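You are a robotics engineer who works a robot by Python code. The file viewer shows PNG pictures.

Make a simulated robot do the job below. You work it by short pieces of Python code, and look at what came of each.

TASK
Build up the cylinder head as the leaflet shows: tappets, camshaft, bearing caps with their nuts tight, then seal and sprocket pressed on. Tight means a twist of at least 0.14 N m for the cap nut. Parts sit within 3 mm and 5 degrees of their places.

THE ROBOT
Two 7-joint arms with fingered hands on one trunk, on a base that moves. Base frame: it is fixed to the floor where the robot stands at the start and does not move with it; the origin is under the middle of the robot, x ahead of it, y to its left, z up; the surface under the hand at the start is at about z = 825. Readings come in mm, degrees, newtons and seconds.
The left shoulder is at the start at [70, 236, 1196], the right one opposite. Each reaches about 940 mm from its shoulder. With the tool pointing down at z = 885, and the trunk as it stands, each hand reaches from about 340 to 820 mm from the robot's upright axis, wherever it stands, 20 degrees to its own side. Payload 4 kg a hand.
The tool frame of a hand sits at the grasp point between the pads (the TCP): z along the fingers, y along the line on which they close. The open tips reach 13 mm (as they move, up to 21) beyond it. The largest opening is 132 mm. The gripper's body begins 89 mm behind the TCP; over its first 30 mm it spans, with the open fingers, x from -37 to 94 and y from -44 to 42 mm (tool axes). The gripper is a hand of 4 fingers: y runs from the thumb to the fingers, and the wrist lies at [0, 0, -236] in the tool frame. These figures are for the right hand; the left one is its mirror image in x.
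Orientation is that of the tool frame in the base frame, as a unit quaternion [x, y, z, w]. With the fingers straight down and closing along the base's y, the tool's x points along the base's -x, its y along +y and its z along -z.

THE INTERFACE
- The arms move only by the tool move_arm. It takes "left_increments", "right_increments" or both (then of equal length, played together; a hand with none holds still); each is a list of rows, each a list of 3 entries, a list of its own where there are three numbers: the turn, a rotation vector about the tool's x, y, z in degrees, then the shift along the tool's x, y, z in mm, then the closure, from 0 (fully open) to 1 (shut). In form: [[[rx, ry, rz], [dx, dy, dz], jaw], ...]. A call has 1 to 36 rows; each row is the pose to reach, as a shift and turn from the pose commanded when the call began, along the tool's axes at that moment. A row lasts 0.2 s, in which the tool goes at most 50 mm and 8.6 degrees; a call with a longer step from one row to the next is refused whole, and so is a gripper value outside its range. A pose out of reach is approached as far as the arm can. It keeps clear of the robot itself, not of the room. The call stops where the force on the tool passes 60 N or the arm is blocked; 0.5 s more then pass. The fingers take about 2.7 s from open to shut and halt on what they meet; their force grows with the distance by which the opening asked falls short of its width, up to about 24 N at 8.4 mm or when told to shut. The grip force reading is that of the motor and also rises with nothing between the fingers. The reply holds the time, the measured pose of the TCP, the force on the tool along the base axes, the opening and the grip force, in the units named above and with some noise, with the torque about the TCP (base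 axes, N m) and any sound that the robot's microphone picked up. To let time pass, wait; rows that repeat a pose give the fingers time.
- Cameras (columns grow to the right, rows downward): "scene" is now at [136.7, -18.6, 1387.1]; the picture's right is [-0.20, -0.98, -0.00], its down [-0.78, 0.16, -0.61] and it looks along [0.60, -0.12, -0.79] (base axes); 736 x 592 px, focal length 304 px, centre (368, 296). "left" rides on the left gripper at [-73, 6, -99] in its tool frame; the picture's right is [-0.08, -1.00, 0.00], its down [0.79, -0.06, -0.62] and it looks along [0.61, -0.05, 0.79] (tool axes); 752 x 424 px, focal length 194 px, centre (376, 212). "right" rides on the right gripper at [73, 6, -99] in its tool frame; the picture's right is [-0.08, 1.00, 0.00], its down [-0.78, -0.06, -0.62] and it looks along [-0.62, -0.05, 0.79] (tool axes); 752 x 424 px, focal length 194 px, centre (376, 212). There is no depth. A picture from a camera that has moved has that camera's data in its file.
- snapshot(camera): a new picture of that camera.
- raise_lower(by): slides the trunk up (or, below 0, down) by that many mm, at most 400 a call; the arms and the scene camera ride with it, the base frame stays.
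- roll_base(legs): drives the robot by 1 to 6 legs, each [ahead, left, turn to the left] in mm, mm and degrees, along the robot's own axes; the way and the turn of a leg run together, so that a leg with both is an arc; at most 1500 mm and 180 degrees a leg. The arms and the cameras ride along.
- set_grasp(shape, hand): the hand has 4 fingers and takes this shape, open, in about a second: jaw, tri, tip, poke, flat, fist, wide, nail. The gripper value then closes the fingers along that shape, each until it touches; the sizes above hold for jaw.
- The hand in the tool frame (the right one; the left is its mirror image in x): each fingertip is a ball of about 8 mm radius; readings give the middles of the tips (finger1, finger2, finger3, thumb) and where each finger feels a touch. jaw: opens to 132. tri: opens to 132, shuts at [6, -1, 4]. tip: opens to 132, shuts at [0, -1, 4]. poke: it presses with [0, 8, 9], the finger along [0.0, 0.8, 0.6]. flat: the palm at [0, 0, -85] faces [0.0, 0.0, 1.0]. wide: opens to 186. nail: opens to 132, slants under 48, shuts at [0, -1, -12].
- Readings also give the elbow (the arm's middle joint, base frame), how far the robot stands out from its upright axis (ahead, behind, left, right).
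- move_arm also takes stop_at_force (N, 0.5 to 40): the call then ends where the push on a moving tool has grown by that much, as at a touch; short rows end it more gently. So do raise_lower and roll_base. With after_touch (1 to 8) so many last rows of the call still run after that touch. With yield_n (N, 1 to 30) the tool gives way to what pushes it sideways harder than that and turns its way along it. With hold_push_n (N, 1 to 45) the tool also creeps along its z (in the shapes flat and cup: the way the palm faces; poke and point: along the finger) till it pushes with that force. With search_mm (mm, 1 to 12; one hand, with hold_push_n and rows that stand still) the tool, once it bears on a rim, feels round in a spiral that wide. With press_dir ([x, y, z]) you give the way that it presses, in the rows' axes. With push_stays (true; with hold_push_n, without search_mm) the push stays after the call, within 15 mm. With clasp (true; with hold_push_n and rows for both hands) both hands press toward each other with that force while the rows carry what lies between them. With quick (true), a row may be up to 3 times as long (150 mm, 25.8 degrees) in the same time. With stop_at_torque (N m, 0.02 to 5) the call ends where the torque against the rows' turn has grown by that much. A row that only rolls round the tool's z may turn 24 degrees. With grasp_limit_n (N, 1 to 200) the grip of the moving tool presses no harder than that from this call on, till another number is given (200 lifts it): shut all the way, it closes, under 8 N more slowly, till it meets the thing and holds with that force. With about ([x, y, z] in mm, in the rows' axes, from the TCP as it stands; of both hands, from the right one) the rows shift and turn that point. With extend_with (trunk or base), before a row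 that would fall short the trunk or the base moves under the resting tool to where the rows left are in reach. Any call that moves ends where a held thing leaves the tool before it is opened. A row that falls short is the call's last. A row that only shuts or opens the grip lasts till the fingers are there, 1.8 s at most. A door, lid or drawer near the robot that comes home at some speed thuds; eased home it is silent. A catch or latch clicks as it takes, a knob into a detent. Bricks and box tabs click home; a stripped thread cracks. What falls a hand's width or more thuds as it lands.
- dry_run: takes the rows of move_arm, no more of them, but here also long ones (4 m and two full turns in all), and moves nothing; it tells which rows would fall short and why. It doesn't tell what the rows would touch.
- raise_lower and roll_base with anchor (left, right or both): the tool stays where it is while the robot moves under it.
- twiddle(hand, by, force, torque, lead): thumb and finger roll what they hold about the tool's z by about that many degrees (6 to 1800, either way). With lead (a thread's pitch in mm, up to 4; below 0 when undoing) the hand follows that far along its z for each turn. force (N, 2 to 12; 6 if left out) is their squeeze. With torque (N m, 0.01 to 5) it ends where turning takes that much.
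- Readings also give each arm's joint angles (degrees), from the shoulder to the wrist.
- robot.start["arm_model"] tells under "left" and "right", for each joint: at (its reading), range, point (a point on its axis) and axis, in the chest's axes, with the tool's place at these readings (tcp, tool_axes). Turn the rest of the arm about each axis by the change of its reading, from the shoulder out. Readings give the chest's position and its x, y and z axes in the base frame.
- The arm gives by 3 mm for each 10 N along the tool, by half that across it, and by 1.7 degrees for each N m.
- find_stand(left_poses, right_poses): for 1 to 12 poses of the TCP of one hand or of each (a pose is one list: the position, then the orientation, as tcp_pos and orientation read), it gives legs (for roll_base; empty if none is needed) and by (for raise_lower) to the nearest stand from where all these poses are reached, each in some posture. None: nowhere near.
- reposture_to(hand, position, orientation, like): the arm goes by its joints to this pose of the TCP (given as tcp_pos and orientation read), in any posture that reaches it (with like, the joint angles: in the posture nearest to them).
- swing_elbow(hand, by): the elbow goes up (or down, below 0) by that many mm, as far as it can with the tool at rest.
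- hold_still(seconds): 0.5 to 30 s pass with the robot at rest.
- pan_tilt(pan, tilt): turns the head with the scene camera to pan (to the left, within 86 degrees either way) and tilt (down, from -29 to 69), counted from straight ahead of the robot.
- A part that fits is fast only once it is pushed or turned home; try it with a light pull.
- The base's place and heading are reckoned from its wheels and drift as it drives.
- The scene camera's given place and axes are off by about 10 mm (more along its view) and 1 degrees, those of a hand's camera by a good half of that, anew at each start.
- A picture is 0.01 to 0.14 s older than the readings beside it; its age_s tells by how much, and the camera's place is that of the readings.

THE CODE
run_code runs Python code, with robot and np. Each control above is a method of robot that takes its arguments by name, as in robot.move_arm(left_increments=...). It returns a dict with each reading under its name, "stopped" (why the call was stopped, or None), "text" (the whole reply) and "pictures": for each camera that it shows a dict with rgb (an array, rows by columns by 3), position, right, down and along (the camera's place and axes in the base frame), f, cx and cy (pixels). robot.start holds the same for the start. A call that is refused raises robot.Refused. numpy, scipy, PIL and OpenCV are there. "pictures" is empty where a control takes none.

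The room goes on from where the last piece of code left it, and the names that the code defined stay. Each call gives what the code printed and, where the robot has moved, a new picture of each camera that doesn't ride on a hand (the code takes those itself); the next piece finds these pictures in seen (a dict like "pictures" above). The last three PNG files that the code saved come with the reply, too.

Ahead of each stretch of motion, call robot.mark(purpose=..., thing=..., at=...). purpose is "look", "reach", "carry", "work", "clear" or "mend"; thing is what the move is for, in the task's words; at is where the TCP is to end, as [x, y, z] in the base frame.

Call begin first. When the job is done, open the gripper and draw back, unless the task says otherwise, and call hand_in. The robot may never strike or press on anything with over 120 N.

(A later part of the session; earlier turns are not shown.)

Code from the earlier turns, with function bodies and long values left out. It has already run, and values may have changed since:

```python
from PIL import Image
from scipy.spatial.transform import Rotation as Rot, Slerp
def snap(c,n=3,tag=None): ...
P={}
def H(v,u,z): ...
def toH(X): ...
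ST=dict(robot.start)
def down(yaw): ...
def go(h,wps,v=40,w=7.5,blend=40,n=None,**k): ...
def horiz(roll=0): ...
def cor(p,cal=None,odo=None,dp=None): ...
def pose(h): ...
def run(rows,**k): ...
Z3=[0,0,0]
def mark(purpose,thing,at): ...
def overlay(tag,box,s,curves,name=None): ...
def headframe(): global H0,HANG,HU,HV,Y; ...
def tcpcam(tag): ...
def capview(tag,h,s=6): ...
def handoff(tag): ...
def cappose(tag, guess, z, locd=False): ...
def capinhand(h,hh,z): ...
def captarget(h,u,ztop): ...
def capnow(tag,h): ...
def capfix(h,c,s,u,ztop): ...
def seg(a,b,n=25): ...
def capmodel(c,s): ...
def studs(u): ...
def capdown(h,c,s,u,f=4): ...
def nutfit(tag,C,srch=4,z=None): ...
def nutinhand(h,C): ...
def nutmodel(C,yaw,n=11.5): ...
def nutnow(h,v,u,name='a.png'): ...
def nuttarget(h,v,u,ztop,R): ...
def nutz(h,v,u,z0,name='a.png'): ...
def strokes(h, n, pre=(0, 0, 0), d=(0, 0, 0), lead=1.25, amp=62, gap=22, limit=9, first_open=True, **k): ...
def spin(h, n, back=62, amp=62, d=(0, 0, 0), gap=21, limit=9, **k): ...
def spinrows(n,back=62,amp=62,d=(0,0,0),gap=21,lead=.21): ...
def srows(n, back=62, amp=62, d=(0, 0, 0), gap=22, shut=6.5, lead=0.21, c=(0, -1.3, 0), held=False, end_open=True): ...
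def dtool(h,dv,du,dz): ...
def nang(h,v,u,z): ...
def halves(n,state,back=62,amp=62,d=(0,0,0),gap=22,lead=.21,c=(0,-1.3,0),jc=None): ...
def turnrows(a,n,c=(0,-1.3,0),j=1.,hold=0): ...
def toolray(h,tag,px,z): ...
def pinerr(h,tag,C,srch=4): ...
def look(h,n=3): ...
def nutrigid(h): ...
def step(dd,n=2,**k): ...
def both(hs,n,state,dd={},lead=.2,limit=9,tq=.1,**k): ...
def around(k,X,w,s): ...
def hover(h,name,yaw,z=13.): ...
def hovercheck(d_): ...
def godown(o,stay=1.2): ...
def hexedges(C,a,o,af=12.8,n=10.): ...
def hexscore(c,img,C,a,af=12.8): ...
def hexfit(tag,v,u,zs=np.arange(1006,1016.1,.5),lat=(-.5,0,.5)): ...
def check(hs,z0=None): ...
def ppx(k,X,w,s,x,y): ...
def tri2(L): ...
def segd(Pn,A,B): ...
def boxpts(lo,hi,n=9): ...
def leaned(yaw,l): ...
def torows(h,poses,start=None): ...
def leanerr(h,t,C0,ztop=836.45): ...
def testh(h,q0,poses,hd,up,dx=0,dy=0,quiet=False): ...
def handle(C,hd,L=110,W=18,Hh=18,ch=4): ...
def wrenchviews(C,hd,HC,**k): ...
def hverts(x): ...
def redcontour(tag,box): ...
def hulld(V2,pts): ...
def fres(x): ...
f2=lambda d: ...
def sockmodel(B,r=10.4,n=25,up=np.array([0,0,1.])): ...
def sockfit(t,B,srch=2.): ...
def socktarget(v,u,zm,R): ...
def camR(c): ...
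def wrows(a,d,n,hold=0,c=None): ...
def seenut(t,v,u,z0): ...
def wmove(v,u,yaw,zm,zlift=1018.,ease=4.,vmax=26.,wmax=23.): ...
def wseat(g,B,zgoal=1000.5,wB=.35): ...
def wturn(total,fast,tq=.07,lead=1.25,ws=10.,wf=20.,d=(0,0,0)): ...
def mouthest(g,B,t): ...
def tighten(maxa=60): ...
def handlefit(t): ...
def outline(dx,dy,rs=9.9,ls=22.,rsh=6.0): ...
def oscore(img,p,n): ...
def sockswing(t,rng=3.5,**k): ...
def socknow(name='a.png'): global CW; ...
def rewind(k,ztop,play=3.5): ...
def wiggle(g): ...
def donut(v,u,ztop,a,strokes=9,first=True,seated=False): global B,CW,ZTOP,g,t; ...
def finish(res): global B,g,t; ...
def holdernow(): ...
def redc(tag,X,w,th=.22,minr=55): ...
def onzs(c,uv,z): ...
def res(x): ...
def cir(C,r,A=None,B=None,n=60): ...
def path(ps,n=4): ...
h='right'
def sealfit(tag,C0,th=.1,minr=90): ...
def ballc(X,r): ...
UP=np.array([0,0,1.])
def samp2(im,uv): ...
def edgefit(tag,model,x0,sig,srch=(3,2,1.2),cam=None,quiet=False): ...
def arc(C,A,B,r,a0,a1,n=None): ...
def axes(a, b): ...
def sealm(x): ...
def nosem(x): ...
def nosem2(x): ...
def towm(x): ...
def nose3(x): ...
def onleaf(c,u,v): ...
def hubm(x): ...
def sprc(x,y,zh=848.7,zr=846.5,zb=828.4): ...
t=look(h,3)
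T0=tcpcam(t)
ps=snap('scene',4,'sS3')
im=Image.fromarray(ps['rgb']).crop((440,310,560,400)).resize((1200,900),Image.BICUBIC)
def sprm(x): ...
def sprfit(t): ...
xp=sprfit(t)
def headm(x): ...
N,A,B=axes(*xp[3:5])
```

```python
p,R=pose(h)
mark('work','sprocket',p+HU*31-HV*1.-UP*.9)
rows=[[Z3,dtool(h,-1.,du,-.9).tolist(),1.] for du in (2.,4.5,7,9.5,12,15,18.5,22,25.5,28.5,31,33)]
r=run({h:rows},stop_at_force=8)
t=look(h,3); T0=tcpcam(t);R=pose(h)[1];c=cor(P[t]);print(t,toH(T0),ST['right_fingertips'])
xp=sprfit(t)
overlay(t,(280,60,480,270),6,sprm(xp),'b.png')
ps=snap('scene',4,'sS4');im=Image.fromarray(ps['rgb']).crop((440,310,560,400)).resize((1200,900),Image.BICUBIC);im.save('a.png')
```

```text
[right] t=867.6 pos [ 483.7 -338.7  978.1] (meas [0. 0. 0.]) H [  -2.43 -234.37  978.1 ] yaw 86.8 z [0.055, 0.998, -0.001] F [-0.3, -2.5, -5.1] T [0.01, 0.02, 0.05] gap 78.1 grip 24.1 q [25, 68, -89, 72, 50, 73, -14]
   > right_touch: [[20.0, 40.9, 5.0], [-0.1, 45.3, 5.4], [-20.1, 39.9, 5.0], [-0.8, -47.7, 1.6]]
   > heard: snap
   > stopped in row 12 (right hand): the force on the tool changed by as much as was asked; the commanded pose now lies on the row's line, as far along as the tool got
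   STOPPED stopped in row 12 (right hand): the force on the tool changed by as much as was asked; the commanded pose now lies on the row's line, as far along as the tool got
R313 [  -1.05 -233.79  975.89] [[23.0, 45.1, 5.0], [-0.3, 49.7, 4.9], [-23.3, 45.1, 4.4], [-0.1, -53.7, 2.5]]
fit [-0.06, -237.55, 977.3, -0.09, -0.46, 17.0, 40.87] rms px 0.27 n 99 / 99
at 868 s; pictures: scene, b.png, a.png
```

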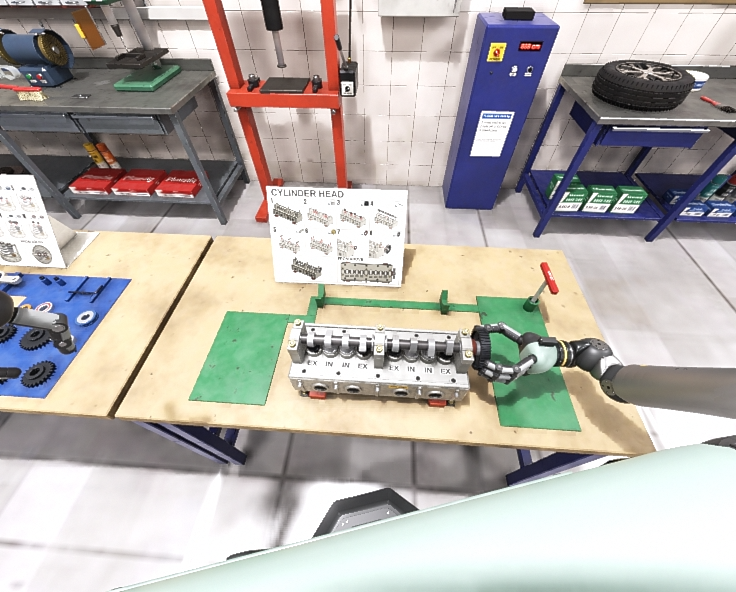

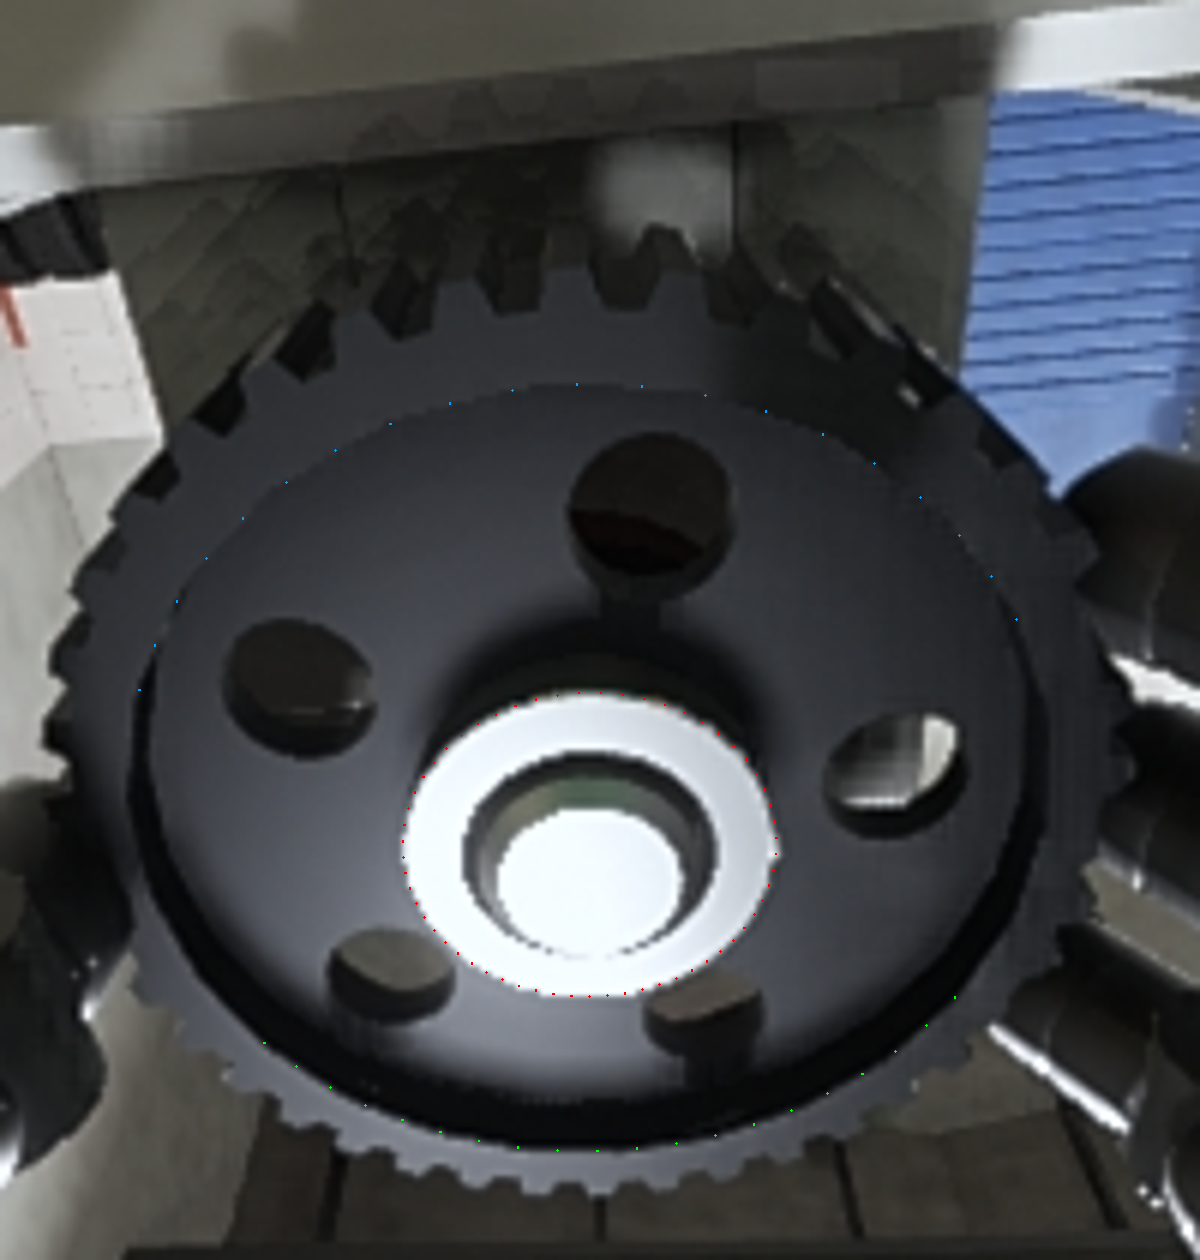

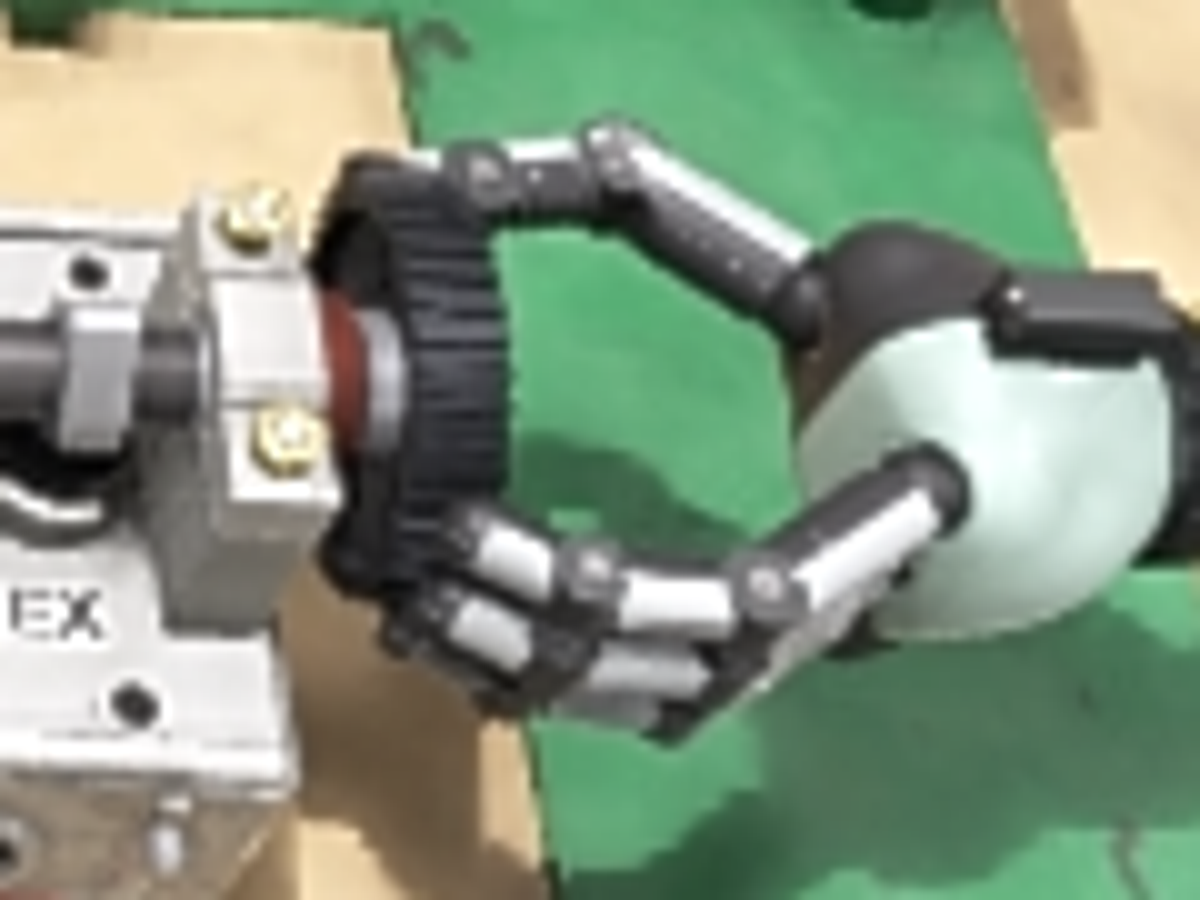

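```python
def protr(t,xp):
    N,A,B=axes(*xp[3:5]);C=H(*xp[:3])
    m=lambda x:[arc(C-N*x[0]+A*x[2],A,B,x[1],160,380),arc(C-N*x[0]+A*x[2],A,B,x[1],20,55,5),arc(C-N*x[0]+A*x[2],A,B,x[1],125,160,5)]
    x=edgefit(t,m,[3.7,8.2,0],[3,.3,1],srch=(2,1.2,1.2));return x,m(x)
print('before',protr(t,xp)[0])
p0,R=pose(h)
mark('work','sprocket',p0+HU*1)
r=run({h:[[Z3,Z3,1.]]*7},hold_push_n=18)
t=look(h,3); T0=tcpcam(t);R=pose(h)[1];c=cor(P[t]);print(t,toH(T0),ST['right_fingertips'])
xp=sprfit(t);x,cv=protr(t,xp);print('after',x)
overlay(t,(330,150,430,250),10,sprm(xp)+cv,'b.png')
```

```text
fit [3.85, 8.22, 0.03] rms px 0.14 n 46 / 46
before [3.85 8.22 0.03]
[right] t=869.1 pos [ 484.8 -339.2  977.8] (meas [0. 0. 0.]) H [  -1.3 -234.8  977.8] yaw 86.7 z [0.058, 0.998, -0.002] F [-0.8, -18.1, -2.9] T [0.05, 0.13, 0.13] gap 78.1 grip 24.2 q [27, 68, -91, 73, 50, 72, -15]
   > left_mean force: [0.12, 0.07, -0.09]
   > right_mean force: [-0.92, -15.18, -3.13]
   > right_touch: [[20.8, 40.4, 5.2], [-0.1, 45.5, 5.0], [-19.8, 40.4, 4.9], [-0.1, -48.5, 0.7]]
R314 [  -0.04 -231.89  976.6 ] [[23.0, 45.1, 5.0], [-0.3, 49.7, 4.9], [-23.3, 45.1, 4.4], [-0.1, -53.7, 2.5]]
fit [0.85, -236.04, 977.72, 0.03, -0.45, 17.0, 40.83] rms px 0.26 n 99 / 99
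fit [3.95, 8.24, 0.0] rms px 0.14 n 46 / 46
after [3.95 8.24 0.  ]
at 869 s; pictures: scene, b.png
```

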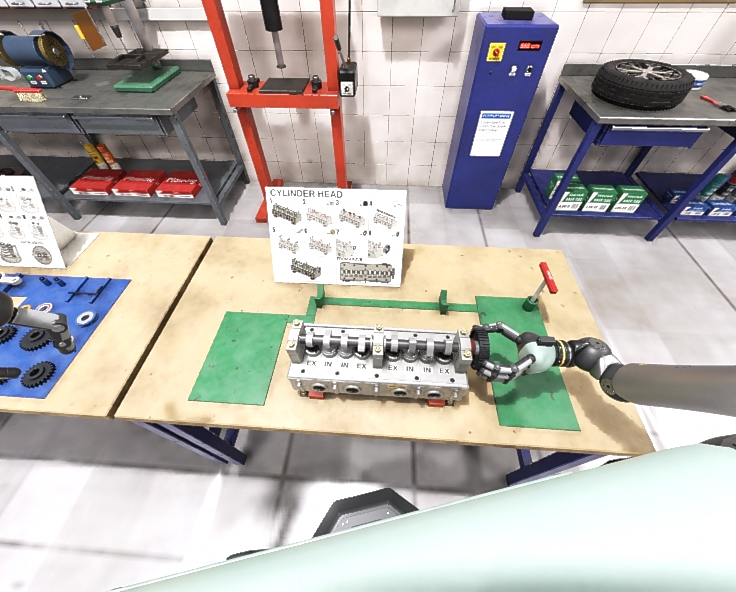

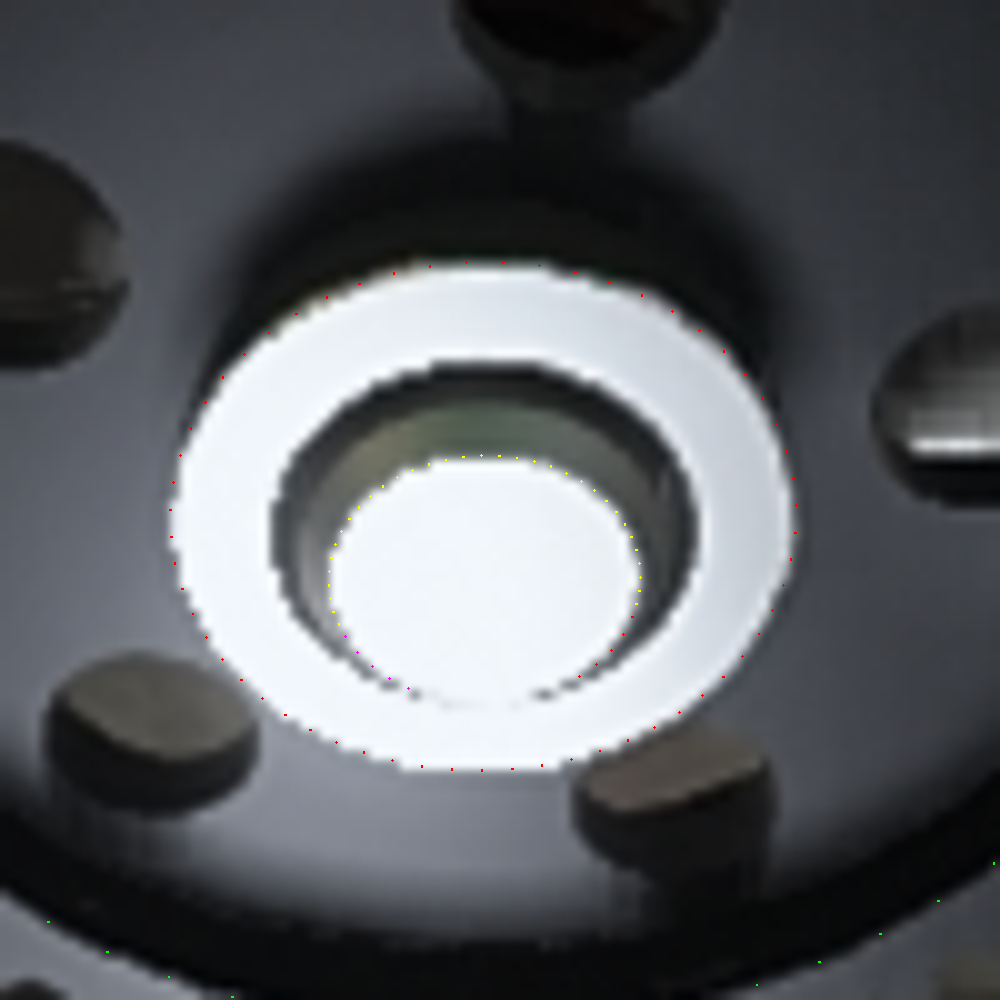

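```python
p0,R=pose(h)
mark('work','sprocket',p0-HU*1)
r=run({h:[[Z3,[0,0,-d],1.] for d in (4,8,12,15,15,15)]})
t=look(h,3); T0=tcpcam(t);R=pose(h)[1];c=cor(P[t]);print(t,toH(T0),ST['right_fingertips'])
xp=sprfit(t);x,cv=protr(t,xp);print('pull',x)
```

```text
[right] t=870.4 pos [ 484.2 -339.   977.4] (meas [0. 0. 0.]) H [  -1.91 -234.64  977.4 ] yaw 87.0 z [0.053, 0.999, 0.001] F [1.3, 5.3, -6.8] T [0.02, -0.03, 0.09] gap 78.0 grip 24.2 q [25, 68, -88, 72, 51, 73, -14]
   > left_mean force: [-0.31, -0.07, 0.01]
   > right_mean force: [1.15, 4.31, -6.63]
   > right_touch: [[20.0, 39.6, 5.0], [0.1, 45.4, 5.2], [-20.6, 39.8, 5.3], [-0.1, -48.4, 1.4]]
R315 [   0.17 -234.14  977.09] [[23.0, 45.1, 5.0], [-0.3, 49.7, 4.9], [-23.3, 45.1, 4.4], [-0.1, -53.7, 2.5]]
fit [1.18, -237.73, 978.23, -0.23, -0.64, 17.0, 40.82] rms px 0.24 n 98 / 99
fit [3.76, 8.25, -0.01] rms px 0.15 n 46 / 46
pull [ 3.76  8.25 -0.01]
at 870 s; pictures: scene
```

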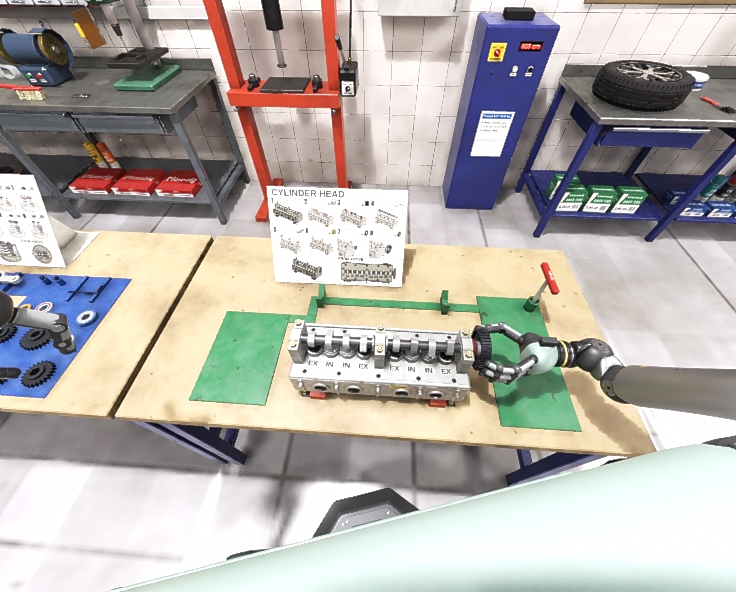

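```python
end=H(-15,-345,1050)
mark('clear','sprocket',end)
r=run({'right':[[Z3,Z3,0.]],'left':[[Z3,Z3,0.]]})
r=go(h,[(H(-2,-295,979),horiz(-90),0.),(end,down(86.4)*Rot.from_euler('y',-72,degrees=True),0.)],v=30,w=6,blend=30)
t=look(h,3);print(t)
Image.fromarray(P[t]['rgb']).resize((1504,848),Image.BICUBIC).save('b.png')
ps=snap('scene',6,'sEnd');Image.fromarray(ps['rgb']).crop((270,250,590,440)).resize((1600,950),Image.BICUBIC).save('a.png')
```

```text
[left] t=873.2 pos [ 351.46  401.56 1190.06] (meas [-0.06  0.24 -0.06]) H [-180.19  496.29 1190.06] yaw 35.3 z [-0.004, -0.001, -1.0] F [-0.3, -0.1, 0.0] T [0.0, 0.01, 0.0] gap 131.8 grip 0.1 q [152, 66, -147, 114, -83, 20, -119]
[right] t=873.2 pos [ 484.3  -338.85  977.45] (meas [0.1  0.15 0.05]) H [  -1.82 -234.48  977.45] yaw 86.8 z [0.055, 0.998, 0.001] F [0.5, -0.2, -0.5] T [0.03, -0.02, -0.01] gap 131.8 grip 0.0 q [25, 68, -88, 72, 50, 73, -14]
   > left_mean force: [0.06, -0.02, -0.09]
   > right_mean force: [-0.11, -0.05, -1.26]
[right] t=875.7 pos [ 462.3 -452.6 1051.7] (meas [0. 0. 0.]) H [ -16.74 -349.38 1051.7 ] yaw 86.2 z [0.064, 0.95, -0.304] F [-0.4, 0.1, 0.5] T [-0.01, 0.03, 0.02] gap 131.9 grip 0.1 q [43, 95, -93, 90, 0, 72, -47]
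R316
at 876 s; pictures: scene, b.png, a.png
```

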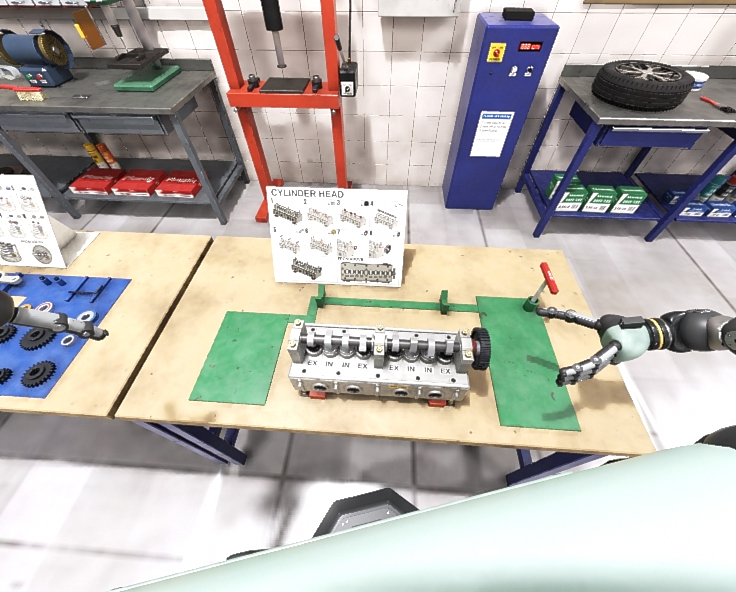

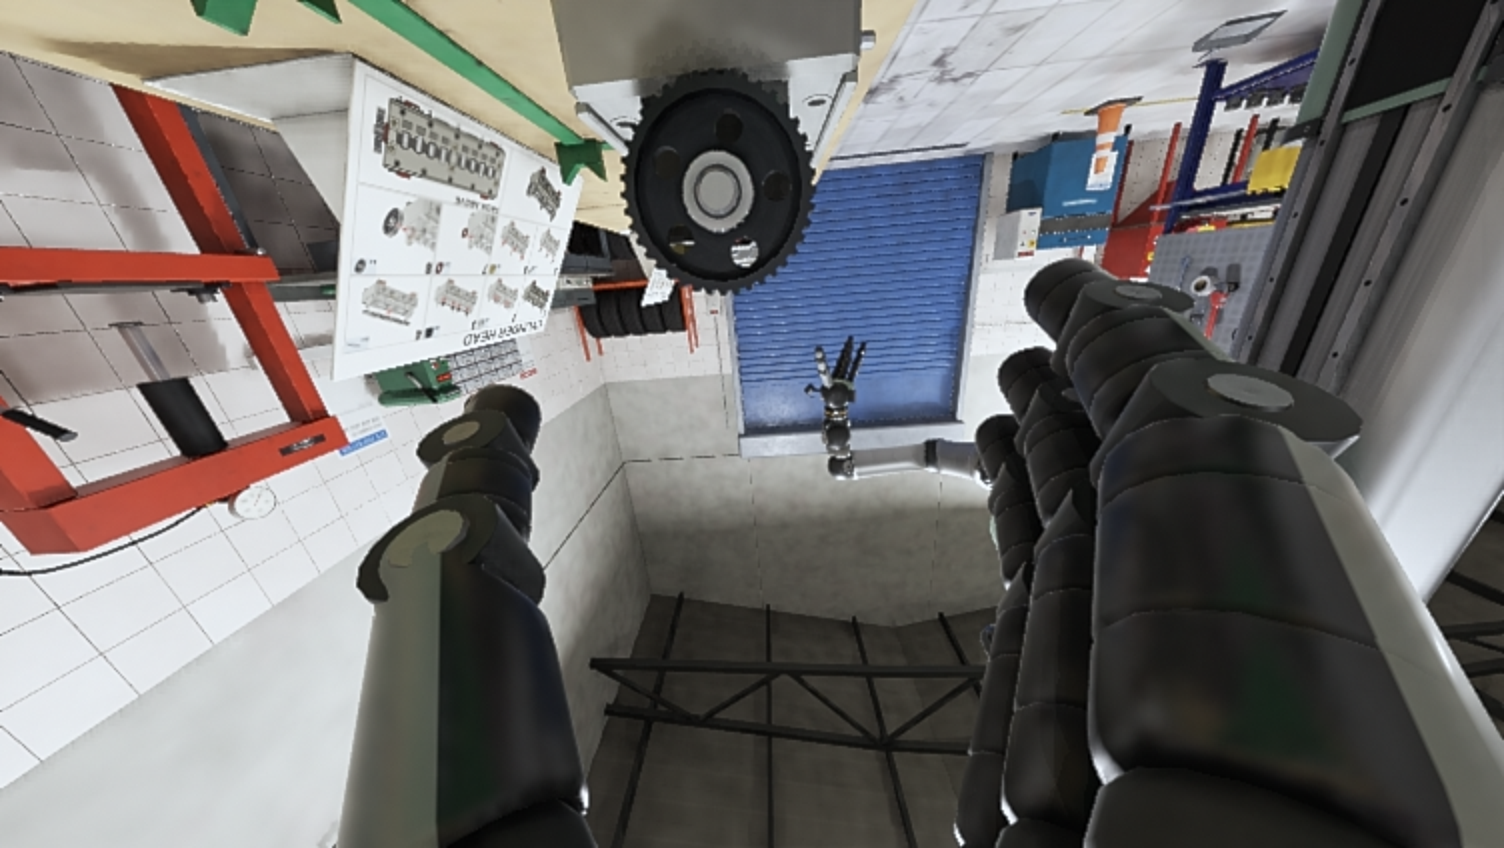

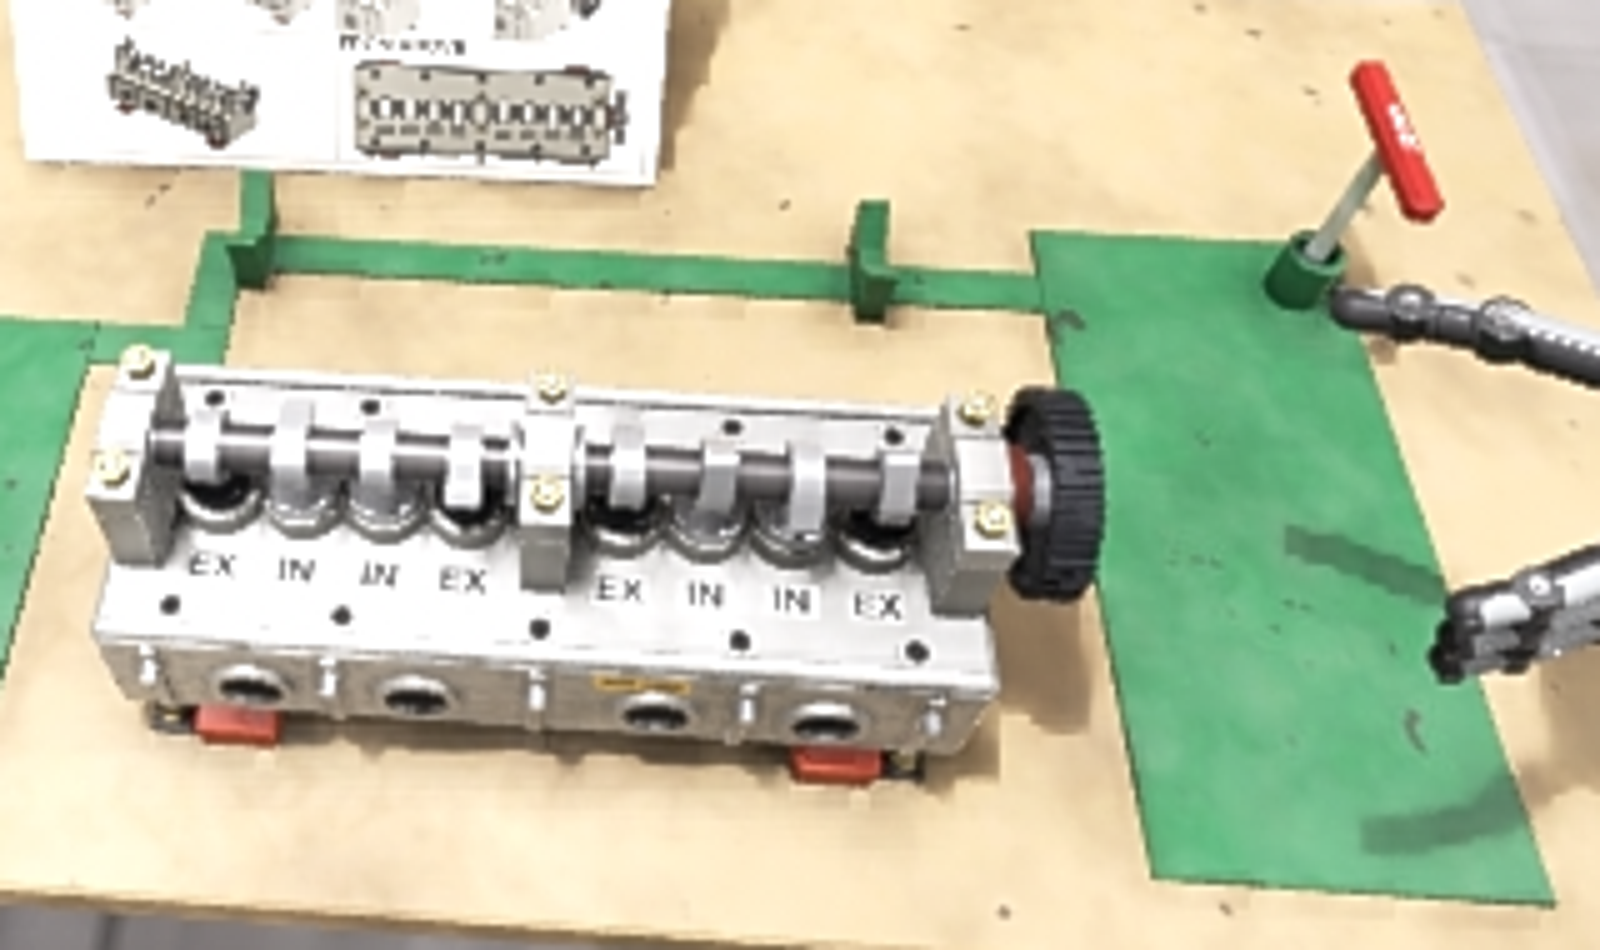

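```python
xp=edgefit(t,sprm,[0.5,-235,979,0,0,17.,40.8],[3,3,3,5,5,.02,.05],srch=(4,2,1.2))
print('sprocket outer face v,u,z, tilts',xp[:5])
overlay(t,(295,20,425,160),7,sprm(xp),'a.png')
tl=look('left',4)
ims=[around(tl,H(0,u,1000),28,8) for u in (191.5,0,-191.5)]
W=Image.new('RGB',(1344,448))
for i,im in enumerate(ims): W.paste(im,(i*448,0))
W.save('b.png')
# right tower's nuts from the side (stored picture on the way in with the seal)
overlay('R306',(310,200,460,260),9,[],'c.png')
```

```text
fit [0.15, -237.73, 979.61, 0.58, -1.06, 17.14, 40.53] rms px 0.24 n 99 / 99
sprocket outer face v,u,z, tilts [   0.15 -237.73  979.61    0.58   -1.06]
at 876 s; pictures: a.png, b.png, c.png
```

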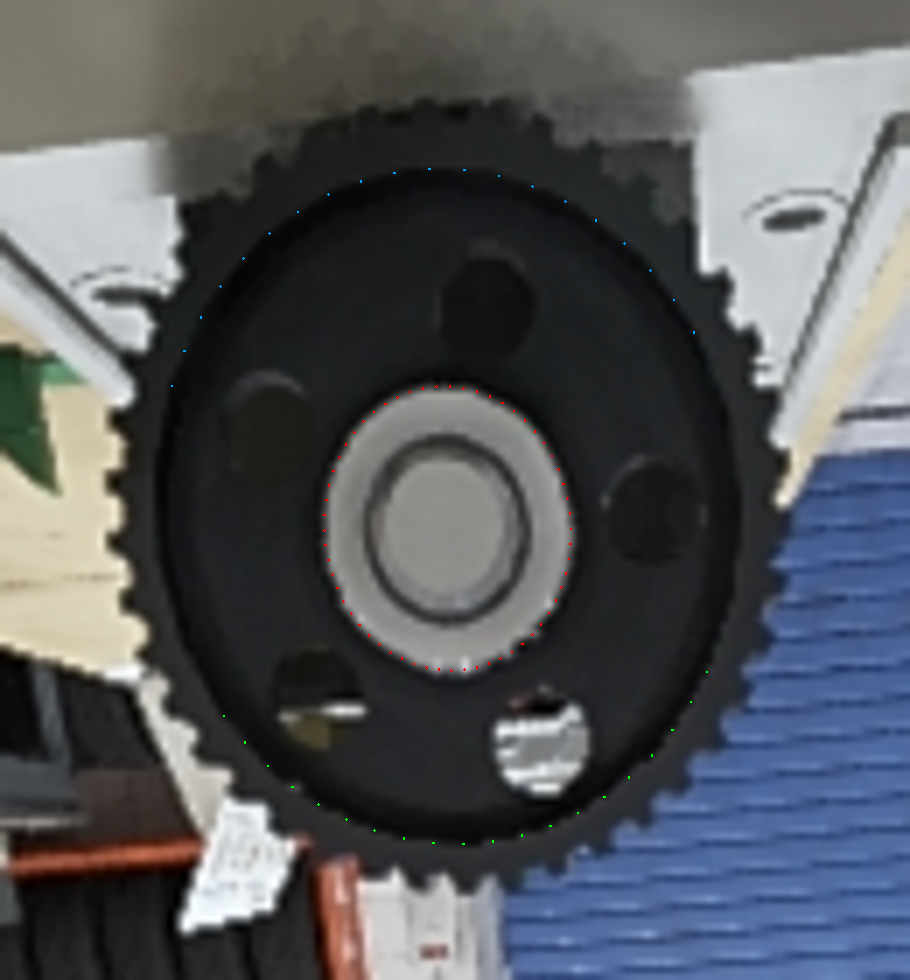

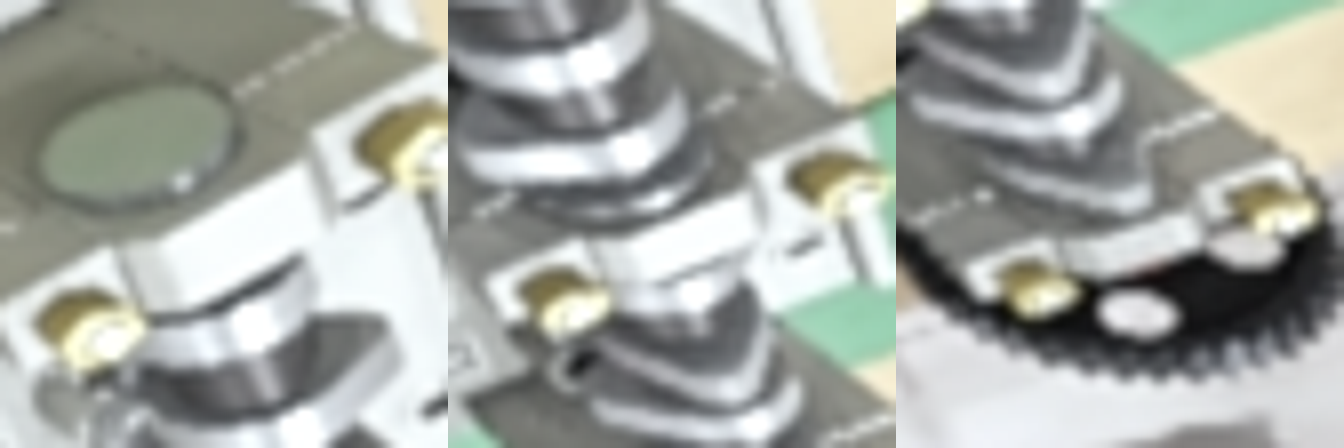

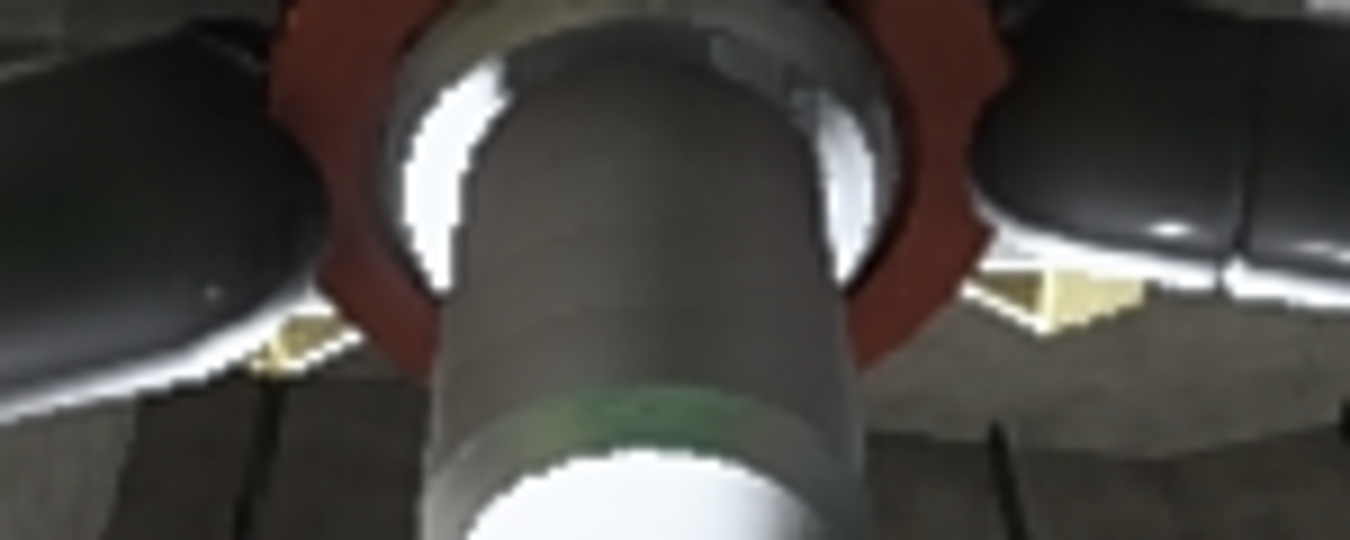

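Request:
hand_in()

```text
Handed in.
```

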